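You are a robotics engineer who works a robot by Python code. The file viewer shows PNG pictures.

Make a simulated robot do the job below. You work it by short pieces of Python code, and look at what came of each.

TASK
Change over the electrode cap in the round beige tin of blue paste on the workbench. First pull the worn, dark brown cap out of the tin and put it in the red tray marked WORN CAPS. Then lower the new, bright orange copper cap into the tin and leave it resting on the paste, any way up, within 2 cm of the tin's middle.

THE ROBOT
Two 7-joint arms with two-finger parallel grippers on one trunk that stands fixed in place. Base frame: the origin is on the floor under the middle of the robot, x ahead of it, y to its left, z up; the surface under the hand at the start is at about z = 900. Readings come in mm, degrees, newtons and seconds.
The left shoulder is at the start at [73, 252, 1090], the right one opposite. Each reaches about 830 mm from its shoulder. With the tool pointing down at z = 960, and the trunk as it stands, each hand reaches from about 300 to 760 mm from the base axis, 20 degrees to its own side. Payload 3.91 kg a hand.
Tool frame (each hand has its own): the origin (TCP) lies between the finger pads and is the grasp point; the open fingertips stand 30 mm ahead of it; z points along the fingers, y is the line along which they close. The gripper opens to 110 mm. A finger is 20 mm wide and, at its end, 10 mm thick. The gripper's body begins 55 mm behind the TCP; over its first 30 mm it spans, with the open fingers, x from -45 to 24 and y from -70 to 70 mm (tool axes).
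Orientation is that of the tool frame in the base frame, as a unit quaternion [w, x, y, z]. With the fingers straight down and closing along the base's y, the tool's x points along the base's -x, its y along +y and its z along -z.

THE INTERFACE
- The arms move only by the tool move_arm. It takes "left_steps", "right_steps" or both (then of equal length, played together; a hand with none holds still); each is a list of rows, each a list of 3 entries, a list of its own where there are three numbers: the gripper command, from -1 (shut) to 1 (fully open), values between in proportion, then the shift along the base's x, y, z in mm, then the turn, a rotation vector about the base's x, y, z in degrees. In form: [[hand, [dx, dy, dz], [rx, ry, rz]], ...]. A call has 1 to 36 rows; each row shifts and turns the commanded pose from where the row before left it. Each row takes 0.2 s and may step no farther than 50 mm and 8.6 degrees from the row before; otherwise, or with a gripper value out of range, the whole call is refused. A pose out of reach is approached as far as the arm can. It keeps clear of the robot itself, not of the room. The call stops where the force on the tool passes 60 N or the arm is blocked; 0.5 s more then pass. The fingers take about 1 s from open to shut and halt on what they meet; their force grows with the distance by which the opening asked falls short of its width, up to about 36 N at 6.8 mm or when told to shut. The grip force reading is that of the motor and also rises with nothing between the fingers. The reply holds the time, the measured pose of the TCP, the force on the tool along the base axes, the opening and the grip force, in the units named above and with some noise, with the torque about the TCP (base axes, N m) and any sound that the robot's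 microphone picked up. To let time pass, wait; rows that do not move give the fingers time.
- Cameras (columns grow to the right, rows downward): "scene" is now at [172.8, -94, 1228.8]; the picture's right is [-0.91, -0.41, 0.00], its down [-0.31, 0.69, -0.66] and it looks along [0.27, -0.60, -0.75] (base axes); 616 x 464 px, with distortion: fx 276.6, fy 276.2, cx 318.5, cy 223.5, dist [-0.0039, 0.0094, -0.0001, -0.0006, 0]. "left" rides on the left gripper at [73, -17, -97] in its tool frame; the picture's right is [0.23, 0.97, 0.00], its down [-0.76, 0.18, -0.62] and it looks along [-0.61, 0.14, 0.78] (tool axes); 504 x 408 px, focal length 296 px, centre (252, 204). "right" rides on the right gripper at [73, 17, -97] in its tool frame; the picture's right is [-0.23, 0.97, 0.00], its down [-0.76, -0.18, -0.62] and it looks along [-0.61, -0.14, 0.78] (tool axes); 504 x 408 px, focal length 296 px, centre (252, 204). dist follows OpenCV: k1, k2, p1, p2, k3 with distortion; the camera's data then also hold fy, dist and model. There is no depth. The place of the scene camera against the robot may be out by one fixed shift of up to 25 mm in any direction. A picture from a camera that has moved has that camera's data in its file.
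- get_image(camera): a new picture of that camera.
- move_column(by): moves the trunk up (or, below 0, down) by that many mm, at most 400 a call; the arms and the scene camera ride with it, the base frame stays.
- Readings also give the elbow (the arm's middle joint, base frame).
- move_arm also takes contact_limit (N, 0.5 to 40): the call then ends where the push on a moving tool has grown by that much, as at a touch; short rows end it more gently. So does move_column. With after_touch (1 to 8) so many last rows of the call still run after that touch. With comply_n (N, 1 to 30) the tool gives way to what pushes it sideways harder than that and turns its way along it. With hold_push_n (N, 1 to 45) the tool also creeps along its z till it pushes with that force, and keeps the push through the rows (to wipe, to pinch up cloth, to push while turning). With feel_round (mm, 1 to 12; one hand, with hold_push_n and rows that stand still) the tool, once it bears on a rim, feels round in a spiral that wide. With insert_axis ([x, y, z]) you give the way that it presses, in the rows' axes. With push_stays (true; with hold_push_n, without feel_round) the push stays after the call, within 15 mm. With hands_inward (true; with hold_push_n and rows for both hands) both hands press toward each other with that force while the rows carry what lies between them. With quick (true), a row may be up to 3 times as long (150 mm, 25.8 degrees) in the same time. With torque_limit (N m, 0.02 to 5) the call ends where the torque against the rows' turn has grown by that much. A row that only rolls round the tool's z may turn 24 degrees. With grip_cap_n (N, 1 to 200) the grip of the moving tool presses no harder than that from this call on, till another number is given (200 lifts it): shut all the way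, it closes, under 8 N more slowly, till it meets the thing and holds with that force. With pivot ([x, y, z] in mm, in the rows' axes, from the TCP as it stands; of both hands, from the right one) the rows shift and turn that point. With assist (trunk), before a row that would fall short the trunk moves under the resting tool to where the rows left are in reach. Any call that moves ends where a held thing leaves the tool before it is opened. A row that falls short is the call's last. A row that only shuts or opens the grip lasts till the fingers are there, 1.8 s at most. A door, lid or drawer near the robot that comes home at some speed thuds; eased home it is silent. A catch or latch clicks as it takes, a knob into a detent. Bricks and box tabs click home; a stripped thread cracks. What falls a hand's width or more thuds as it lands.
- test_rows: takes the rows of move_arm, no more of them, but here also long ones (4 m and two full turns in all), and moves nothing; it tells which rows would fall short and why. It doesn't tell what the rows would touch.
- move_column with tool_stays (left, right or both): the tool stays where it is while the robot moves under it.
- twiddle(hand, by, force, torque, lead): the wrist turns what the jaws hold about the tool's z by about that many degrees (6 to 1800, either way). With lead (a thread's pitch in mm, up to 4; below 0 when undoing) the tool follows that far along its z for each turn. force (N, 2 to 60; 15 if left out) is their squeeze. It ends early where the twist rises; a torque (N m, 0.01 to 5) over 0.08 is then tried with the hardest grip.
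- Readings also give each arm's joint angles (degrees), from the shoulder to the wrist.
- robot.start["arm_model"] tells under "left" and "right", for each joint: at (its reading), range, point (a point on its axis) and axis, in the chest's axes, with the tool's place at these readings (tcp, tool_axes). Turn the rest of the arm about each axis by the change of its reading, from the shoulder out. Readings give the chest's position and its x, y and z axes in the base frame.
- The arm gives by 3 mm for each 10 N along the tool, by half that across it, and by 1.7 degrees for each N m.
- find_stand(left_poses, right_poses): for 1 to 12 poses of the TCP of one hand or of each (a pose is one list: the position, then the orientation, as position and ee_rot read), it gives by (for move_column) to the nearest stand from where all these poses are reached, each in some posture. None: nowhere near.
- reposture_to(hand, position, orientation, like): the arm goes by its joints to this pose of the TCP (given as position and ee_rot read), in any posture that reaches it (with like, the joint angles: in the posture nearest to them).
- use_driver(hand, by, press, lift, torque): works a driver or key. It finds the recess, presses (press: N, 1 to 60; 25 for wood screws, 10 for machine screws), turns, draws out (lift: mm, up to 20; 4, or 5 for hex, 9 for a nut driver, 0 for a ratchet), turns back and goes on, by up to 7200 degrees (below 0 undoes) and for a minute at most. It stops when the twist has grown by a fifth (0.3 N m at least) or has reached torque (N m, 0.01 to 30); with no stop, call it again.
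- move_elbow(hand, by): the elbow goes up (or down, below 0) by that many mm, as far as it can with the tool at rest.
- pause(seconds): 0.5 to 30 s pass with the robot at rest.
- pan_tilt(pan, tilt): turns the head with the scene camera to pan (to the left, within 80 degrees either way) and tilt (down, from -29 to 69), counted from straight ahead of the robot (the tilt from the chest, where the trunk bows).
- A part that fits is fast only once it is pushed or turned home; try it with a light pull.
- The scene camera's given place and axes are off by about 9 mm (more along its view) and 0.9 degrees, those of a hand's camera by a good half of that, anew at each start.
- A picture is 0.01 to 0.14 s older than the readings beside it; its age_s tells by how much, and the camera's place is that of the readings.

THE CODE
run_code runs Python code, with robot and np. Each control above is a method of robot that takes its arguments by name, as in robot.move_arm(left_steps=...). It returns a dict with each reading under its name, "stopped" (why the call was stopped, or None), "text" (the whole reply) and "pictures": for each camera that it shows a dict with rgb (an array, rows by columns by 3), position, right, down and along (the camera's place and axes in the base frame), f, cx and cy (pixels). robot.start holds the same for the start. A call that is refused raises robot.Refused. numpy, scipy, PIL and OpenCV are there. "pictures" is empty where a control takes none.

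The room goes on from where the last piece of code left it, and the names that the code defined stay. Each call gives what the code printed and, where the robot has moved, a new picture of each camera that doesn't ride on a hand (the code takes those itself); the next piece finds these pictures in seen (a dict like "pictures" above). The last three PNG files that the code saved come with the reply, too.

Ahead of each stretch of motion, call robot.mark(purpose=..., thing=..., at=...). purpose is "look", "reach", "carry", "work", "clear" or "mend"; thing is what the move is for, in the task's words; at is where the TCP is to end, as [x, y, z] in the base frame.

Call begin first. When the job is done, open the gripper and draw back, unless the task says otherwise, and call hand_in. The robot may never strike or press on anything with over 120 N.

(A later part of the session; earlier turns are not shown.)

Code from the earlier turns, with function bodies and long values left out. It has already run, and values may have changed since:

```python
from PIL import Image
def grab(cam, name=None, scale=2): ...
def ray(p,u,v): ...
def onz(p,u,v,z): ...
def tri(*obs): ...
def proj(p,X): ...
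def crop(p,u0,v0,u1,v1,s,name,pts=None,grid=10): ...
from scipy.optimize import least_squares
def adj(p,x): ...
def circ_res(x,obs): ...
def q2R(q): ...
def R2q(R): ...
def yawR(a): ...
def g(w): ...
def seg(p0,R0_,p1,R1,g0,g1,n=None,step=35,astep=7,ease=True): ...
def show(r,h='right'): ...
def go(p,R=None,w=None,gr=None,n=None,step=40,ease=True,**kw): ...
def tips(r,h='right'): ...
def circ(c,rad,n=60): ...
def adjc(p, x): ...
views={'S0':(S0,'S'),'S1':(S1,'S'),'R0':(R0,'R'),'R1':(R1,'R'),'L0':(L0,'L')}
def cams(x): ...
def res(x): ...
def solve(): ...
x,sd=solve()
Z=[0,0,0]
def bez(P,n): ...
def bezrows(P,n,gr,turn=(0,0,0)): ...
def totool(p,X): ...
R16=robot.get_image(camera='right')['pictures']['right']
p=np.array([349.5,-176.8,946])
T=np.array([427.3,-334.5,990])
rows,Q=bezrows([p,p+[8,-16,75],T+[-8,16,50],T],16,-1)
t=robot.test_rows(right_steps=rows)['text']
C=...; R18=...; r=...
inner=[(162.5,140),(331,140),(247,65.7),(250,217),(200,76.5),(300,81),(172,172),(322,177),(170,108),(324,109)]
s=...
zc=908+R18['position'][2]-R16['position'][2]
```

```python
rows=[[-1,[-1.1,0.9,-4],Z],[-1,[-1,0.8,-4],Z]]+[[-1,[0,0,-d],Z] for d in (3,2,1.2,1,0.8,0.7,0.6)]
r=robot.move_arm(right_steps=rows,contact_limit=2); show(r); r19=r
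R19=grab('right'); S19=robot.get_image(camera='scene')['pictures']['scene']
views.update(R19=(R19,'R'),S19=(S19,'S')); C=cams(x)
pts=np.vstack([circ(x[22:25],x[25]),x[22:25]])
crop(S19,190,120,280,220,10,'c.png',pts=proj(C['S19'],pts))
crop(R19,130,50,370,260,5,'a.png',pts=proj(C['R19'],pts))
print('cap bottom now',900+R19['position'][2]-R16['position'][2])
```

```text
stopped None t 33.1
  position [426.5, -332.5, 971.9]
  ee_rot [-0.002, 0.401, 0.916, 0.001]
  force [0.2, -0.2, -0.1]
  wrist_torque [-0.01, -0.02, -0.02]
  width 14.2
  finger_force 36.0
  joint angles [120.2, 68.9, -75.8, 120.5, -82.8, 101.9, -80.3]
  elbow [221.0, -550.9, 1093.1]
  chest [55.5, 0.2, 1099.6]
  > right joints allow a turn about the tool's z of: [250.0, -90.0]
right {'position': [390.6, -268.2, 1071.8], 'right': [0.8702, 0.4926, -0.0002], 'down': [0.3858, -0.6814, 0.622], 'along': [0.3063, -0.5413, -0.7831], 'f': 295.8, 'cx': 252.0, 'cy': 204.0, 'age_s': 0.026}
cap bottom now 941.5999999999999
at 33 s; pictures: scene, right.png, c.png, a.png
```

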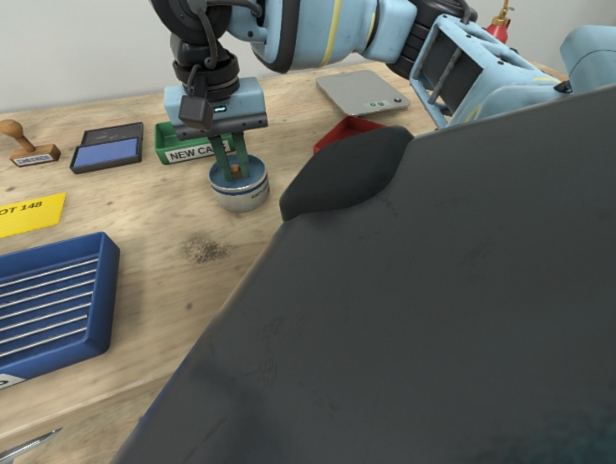

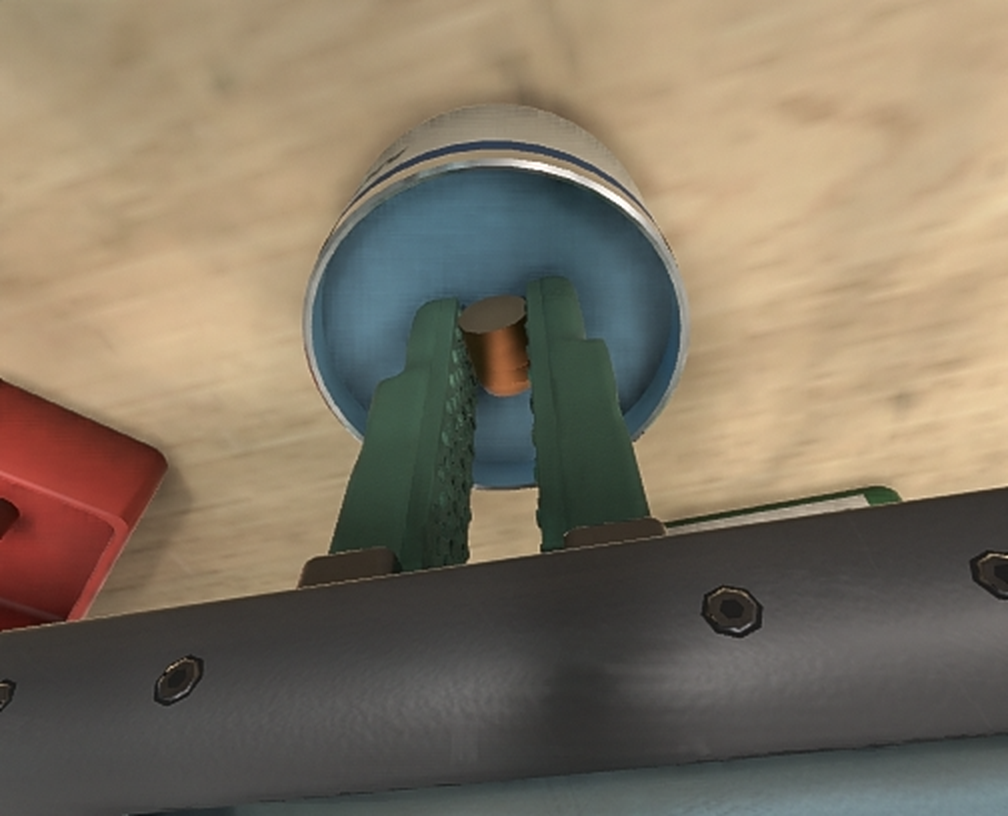

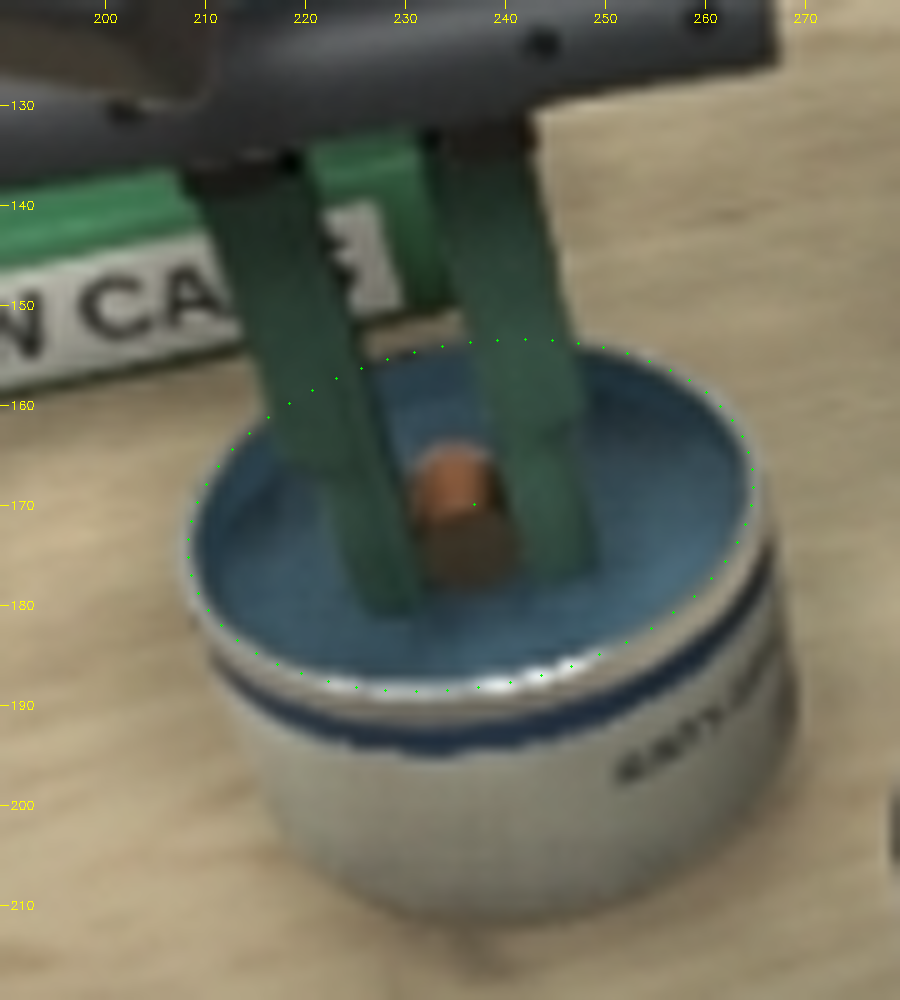

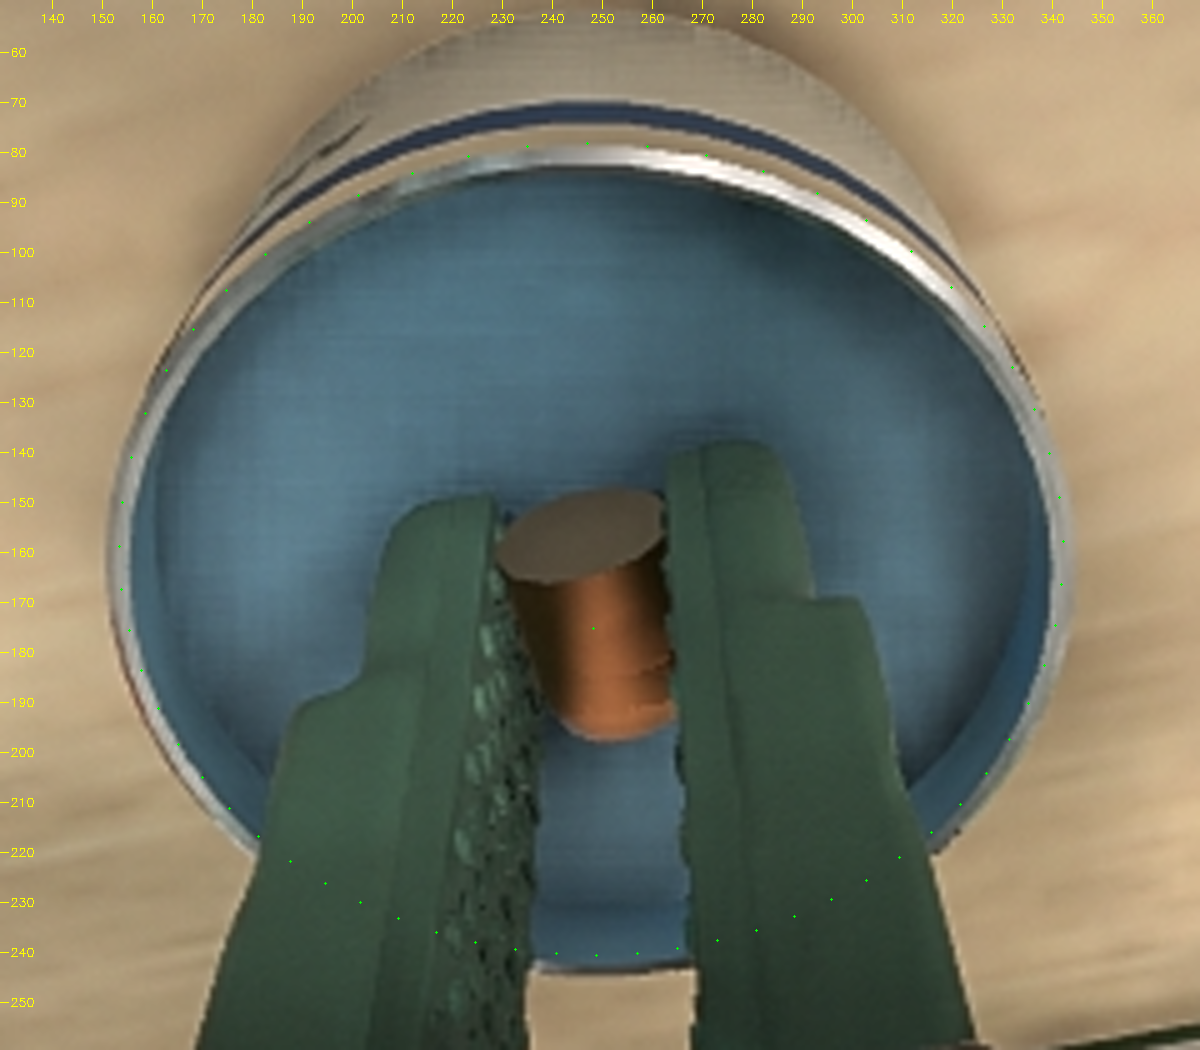

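```python
rows=[[-1,[0,0,-0.7],Z] for _ in range(5)]
r=robot.move_arm(right_steps=rows,contact_limit=2); show(r); r20=r
R20=robot.get_image(camera='right')['pictures']['right']; S20=robot.get_image(camera='scene')['pictures']['scene']
crop(S20,190,120,280,220,10,'c.png')
crop(R20,190,110,310,220,8,'a.png')
print('cap bottom now',900+R20['position'][2]-R16['position'][2])
```

```text
stopped None t 34.4
  position [424.0, -333.3, 970.2]
  ee_rot [-0.001, 0.401, 0.916, 0.002]
  force [-0.2, 0.2, 0.4]
  wrist_torque [-0.02, -0.01, -0.01]
  width 14.2
  finger_force 36.1
  joint angles [119.9, 69.2, -75.9, 120.9, -83.1, 101.6, -80.3]
  elbow [218.6, -555.7, 1092.0]
  chest [55.5, 0.2, 1099.6]
  > right joints allow a turn about the tool's z of: [250.0, -90.0]
cap bottom now 939.0999999999999
at 34 s; pictures: scene, c.png, a.png
```

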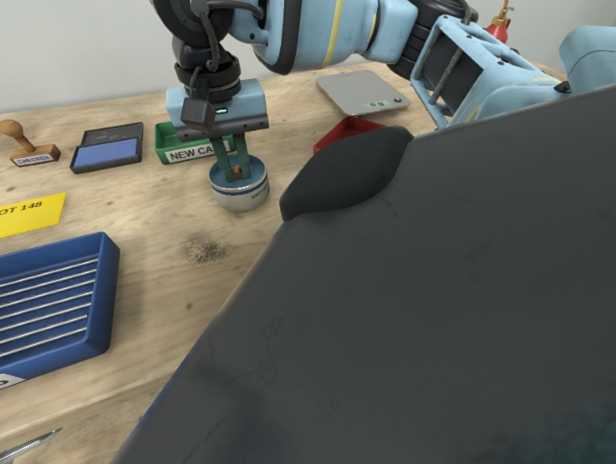

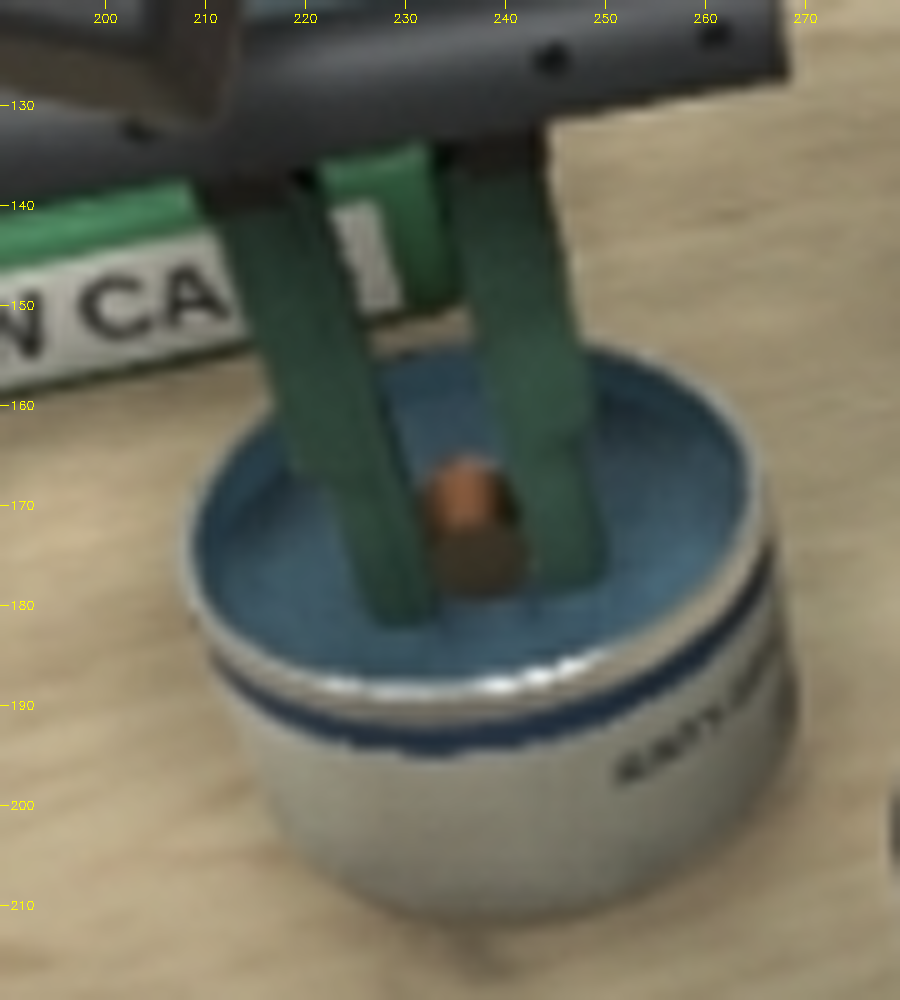

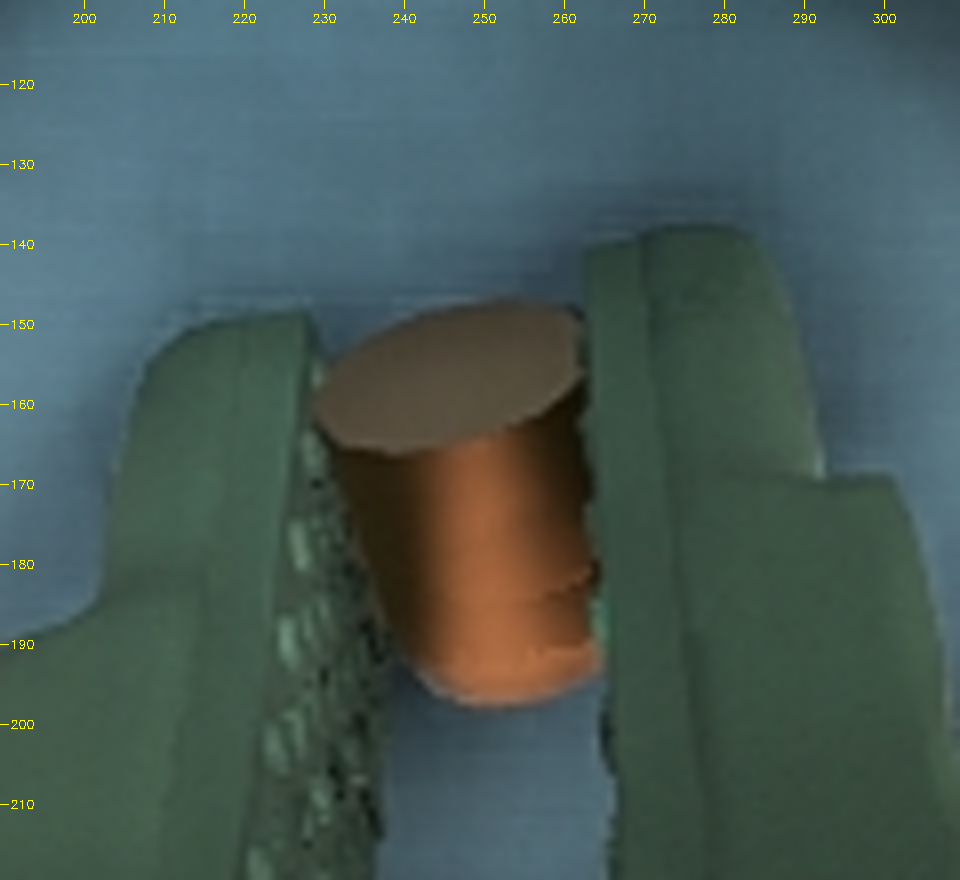

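```python
rows=[[-1,[0,0,-0.7],Z] for _ in range(5)]
r=robot.move_arm(right_steps=rows,contact_limit=1.5); show(r); r21=r
R21=robot.get_image(camera='right')['pictures']['right']; S21=robot.get_image(camera='scene')['pictures']['scene']
crop(S21,190,120,280,220,10,'c.png')
crop(R21,190,110,310,220,8,'a.png')
print('cap bottom now',900+R21['position'][2]-R16['position'][2])
```

```text
stopped stopped in row 2 (right hand): the force on the tool changed by as much as was asked; the commanded pose now lies on the row's line, as far along as the tool got t 35.3
  position [423.9, -333.3, 970.2]
  ee_rot [-0.001, 0.401, 0.916, 0.001]
  force [-0.4, 0.0, 0.3]
  wrist_torque [-0.04, -0.01, 0.0]
  width 14.2
  finger_force 36.2
  joint angles [119.9, 69.2, -75.8, 120.8, -83.1, 101.6, -80.3]
  elbow [218.6, -555.7, 1092.0]
  chest [55.5, 0.2, 1099.6]
  > right joints allow a turn about the tool's z of: [250.0, -90.0]
  > stopped in row 2 (right hand): the force on the tool changed by as much as was asked; the commanded pose now lies on the row's line, as far along as the tool got
cap bottom now 939.0999999999999
at 35 s; pictures: scene, c.png, a.png
```

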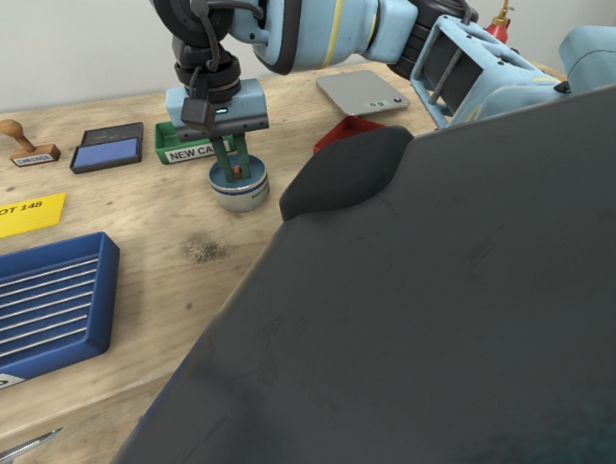

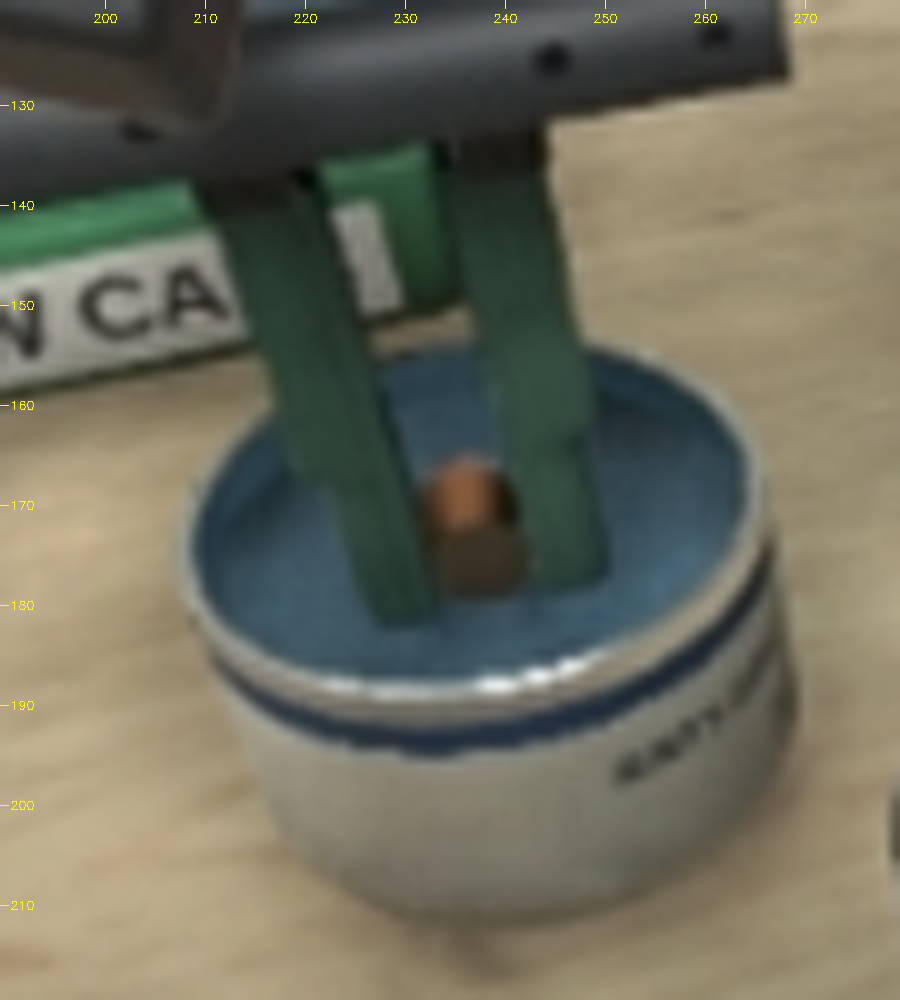

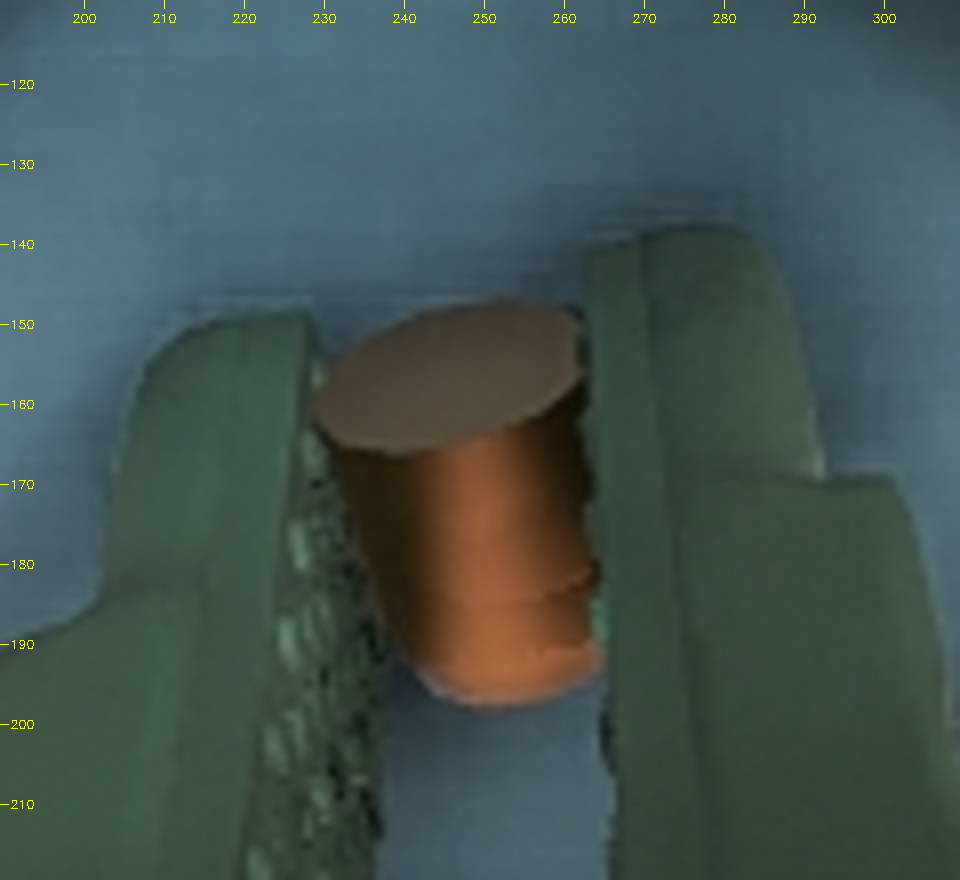

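```python
robot.mark(purpose='clear',thing='new, bright orange copper cap',at=[400,-322,1085])
r=robot.move_arm(right_steps=[[g(18),Z,Z],[g(26),[0,0,1],Z],[g(26),[0,0,2],Z]]); show(r); r22=r
R22=robot.get_image(camera='right')['pictures']['right']; S22=robot.get_image(camera='scene')['pictures']['scene']
crop(S22,190,120,280,220,10,'c.png')
crop(R22,130,50,370,260,5,'a.png')
```

```text
stopped None t 36.2
  position [427.2, -331.7, 972.6]
  ee_rot [-0.001, 0.401, 0.916, 0.002]
  force [-0.3, -1.1, -0.1]
  wrist_torque [-0.01, 0.0, 0.02]
  width 26.2
  finger_force 0.0
  joint angles [120.0, 68.8, -75.6, 120.5, -82.9, 102.0, -80.3]
  elbow [224.0, -553.4, 1096.0]
  chest [55.5, 0.2, 1099.6]
  > right joints allow a turn about the tool's z of: [250.0, -90.0]
at 36 s; pictures: scene, c.png, a.png
```

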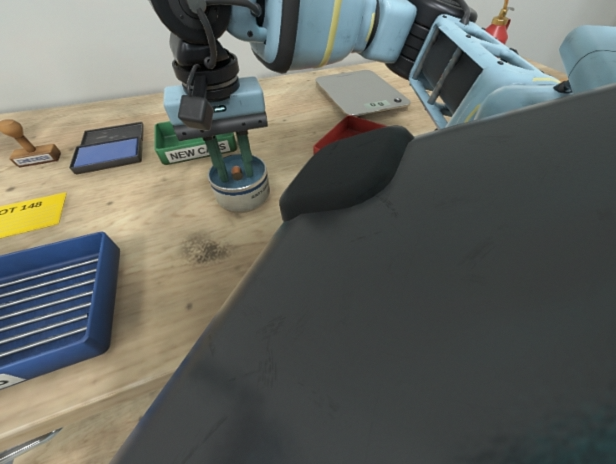

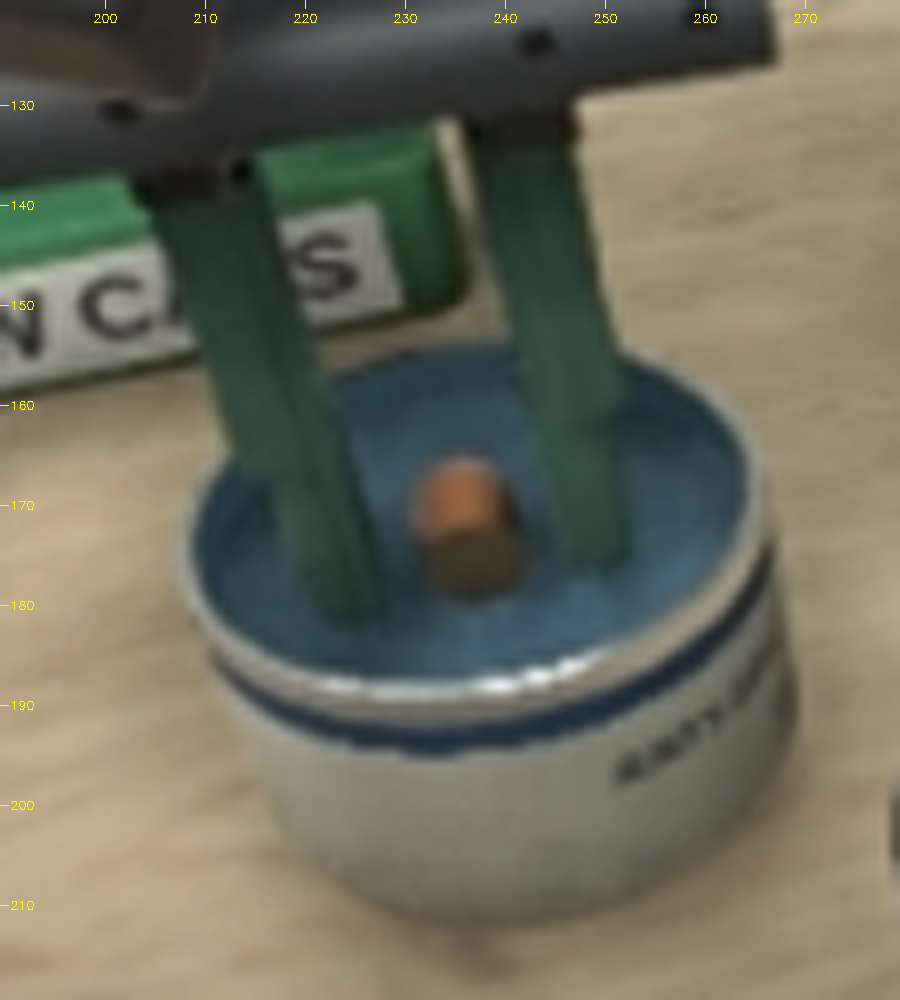

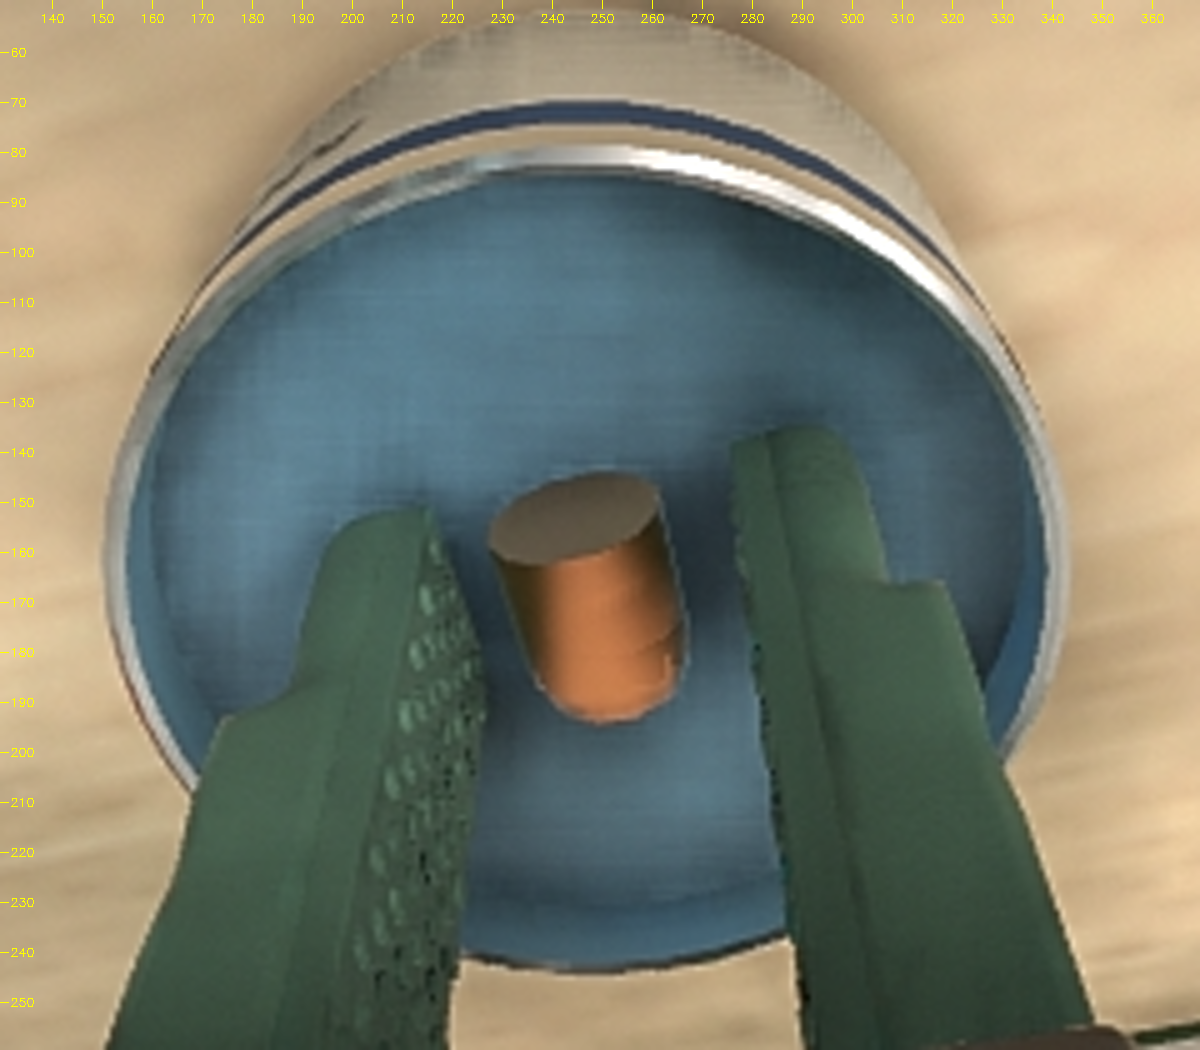

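```python
p=np.array([426.5,-332.5,972.6]); T=np.array([385,-345,1120])
n=10
rows,Q=bezrows([p,p+[0,0,100],T],n,[g(26)]*4+[1]*6); print(Q)
t=robot.test_rows(right_steps=rows)['text']; print(t)
if 'every row' in t:
    robot.mark(purpose='clear',thing='new, bright orange copper cap',at=T.tolist())
    r=robot.move_arm(right_steps=rows); show(r); r23=r
    R23=grab('right'); S23=grab('scene')
    views.update(R23=(R23,'R'),S23=(S23,'S')); C=cams(x)
    pts=np.vstack([circ(x[22:25],x[25]),circ([x[22],x[23],947],20,30),[x[22],x[23],947]])
    uv=proj(C['R23'],pts); u,v=uv[-1].astype(int)
    crop(R23,u-70,max(0,v-80),u+70,v+60,7,'a.png',pts=uv)
```

```text
[[ 426.5  -332.5   972.6 ]
 [ 426.48 -332.51  977.  ]
 [ 426.21 -332.59  988.94]
 [ 425.19 -332.9  1006.5 ]
 [ 422.79 -333.62 1027.72]
 [ 418.44 -334.93 1050.53]
 [ 411.89 -336.9  1072.74]
 [ 403.55 -339.41 1092.24]
 [ 394.78 -342.06 1107.25]
 [ 387.79 -344.16 1116.7 ]
 [ 385.   -345.   1120.  ]]
every row is in reach
stopped None t 38.6
  position [384.2, -346.3, 1121.0]
  ee_rot [0.0, 0.402, 0.916, 0.003]
  force [-0.2, -0.4, -0.4]
  wrist_torque [-0.01, 0.03, 0.01]
  width 109.8
  finger_force 0.0
  joint angles [150.4, 68.3, -83.2, 115.4, -63.2, 115.1, -78.7]
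  elbow [204.2, -547.8, 1165.5]
  chest [55.5, 0.2, 1099.6]
  > right joints allow a turn about the tool's z of: [250.0, -90.0]
right {'position': [347.0, -280.0, 1219.6], 'right': [0.8698, 0.4935, 0.002], 'down': [0.3858, -0.6825, 0.6206], 'along': [0.3077, -0.539, -0.7841], 'f': 295.8, 'cx': 252.0, 'cy': 204.0, 'age_s': 0.019}
scene {'position': [173.1, -94.0, 1227.5], 'right': [-0.9126, -0.4089, 0.0], 'down': [-0.3076, 0.6863, -0.659], 'along': [0.2695, -0.6014, -0.7521], 'f': 276.6, 'cx': 318.5, 'cy': 223.5, 'fy': 276.2, 'dist': [-0.0039, 0.0094, -0.0001, -0.0006, 0.0], 'model': 'radial', 'age_s': 0.042}
at 39 s; pictures: scene, right.png, scene.png, a.png
```

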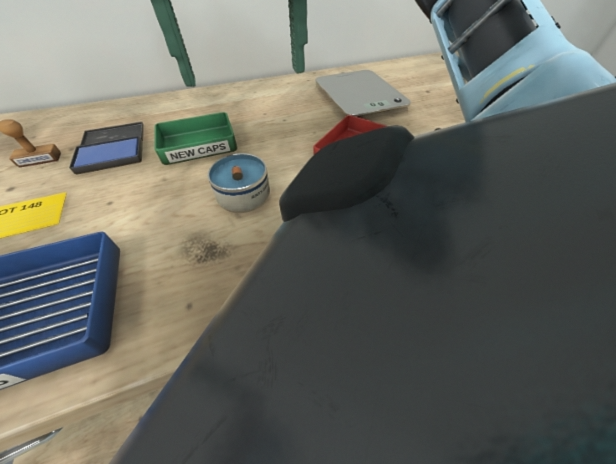

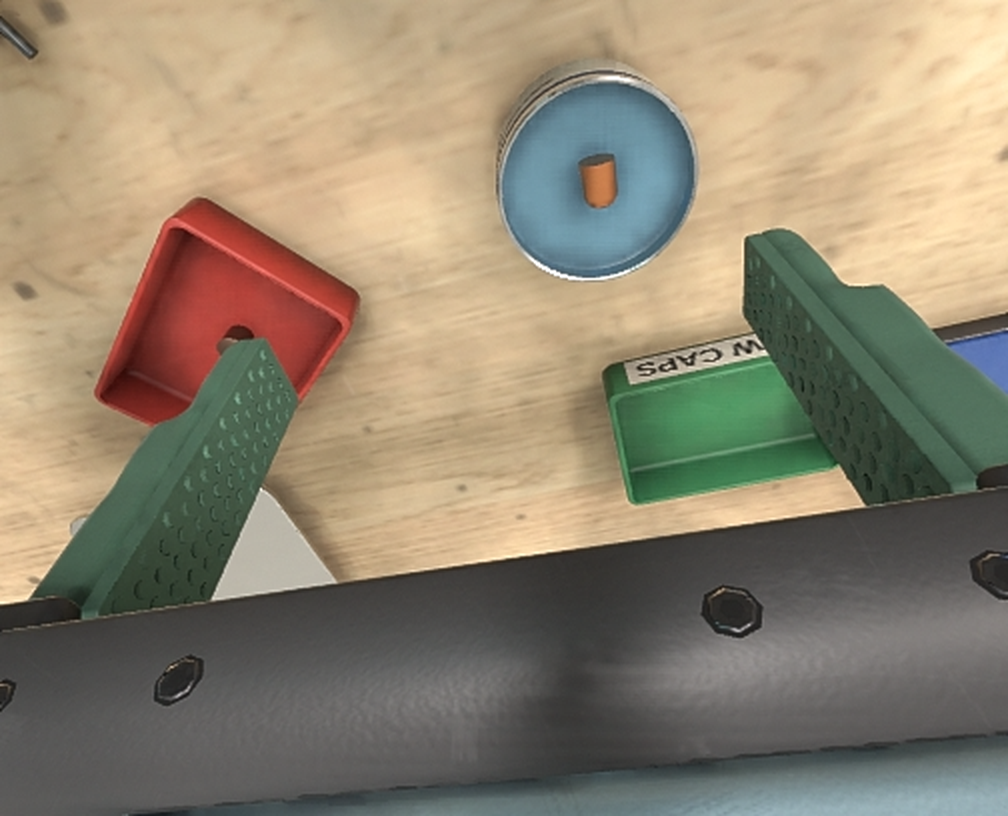

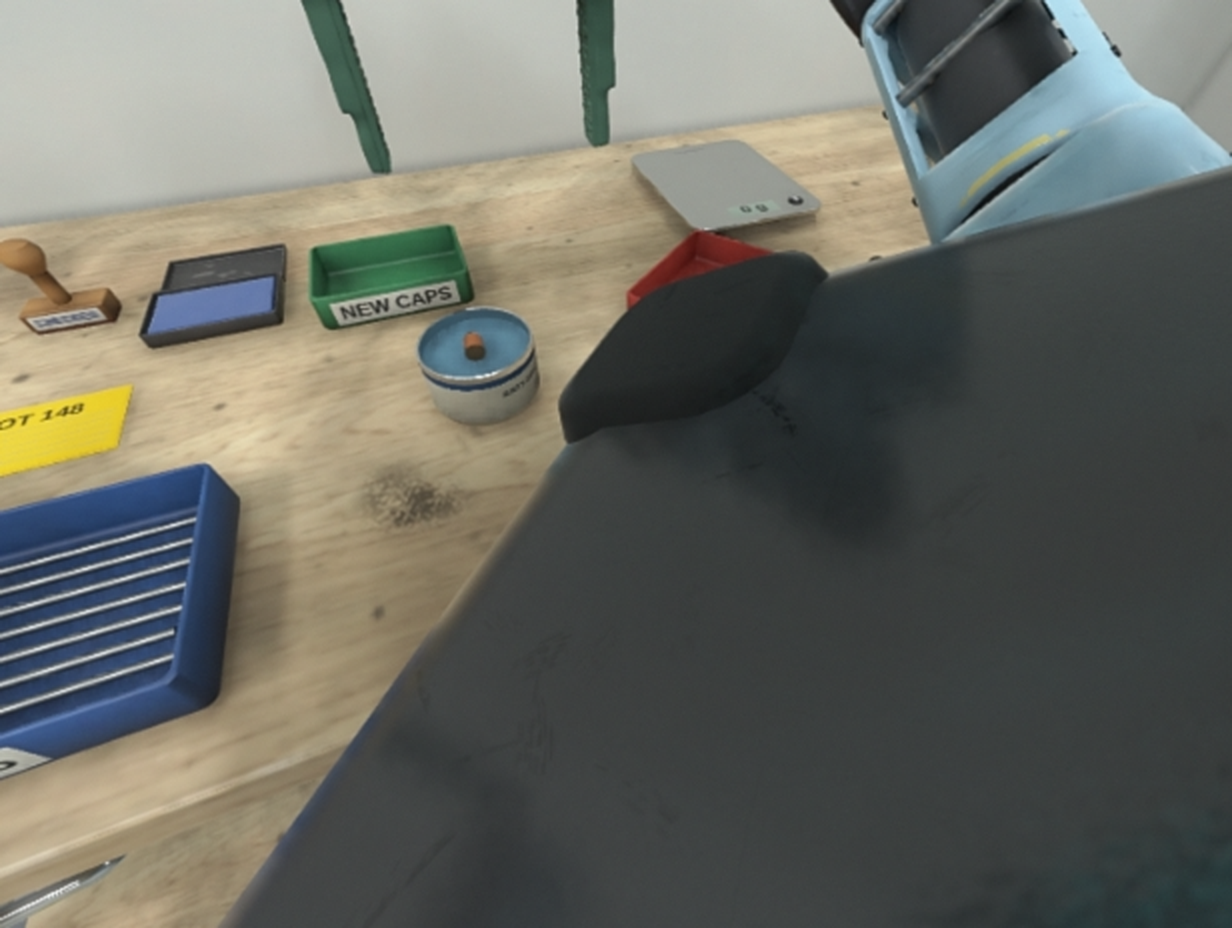

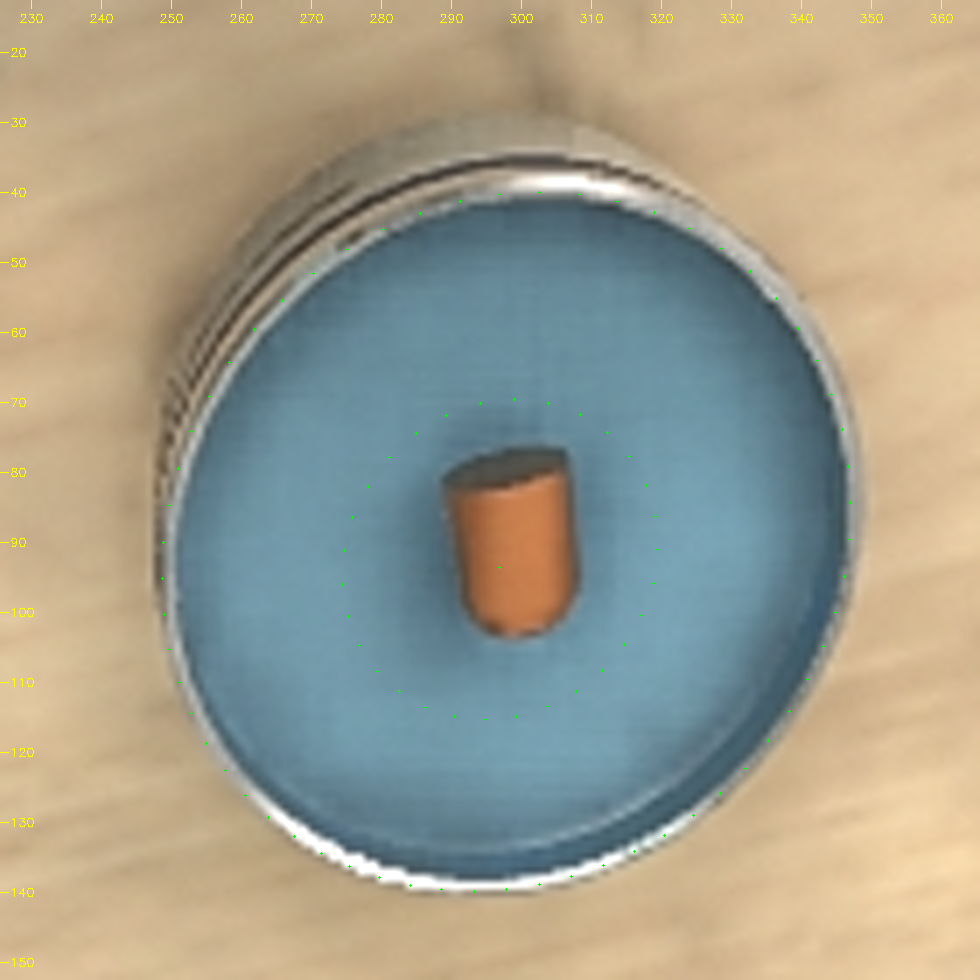

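Request:
hand_in()

```text
Handed in.
```

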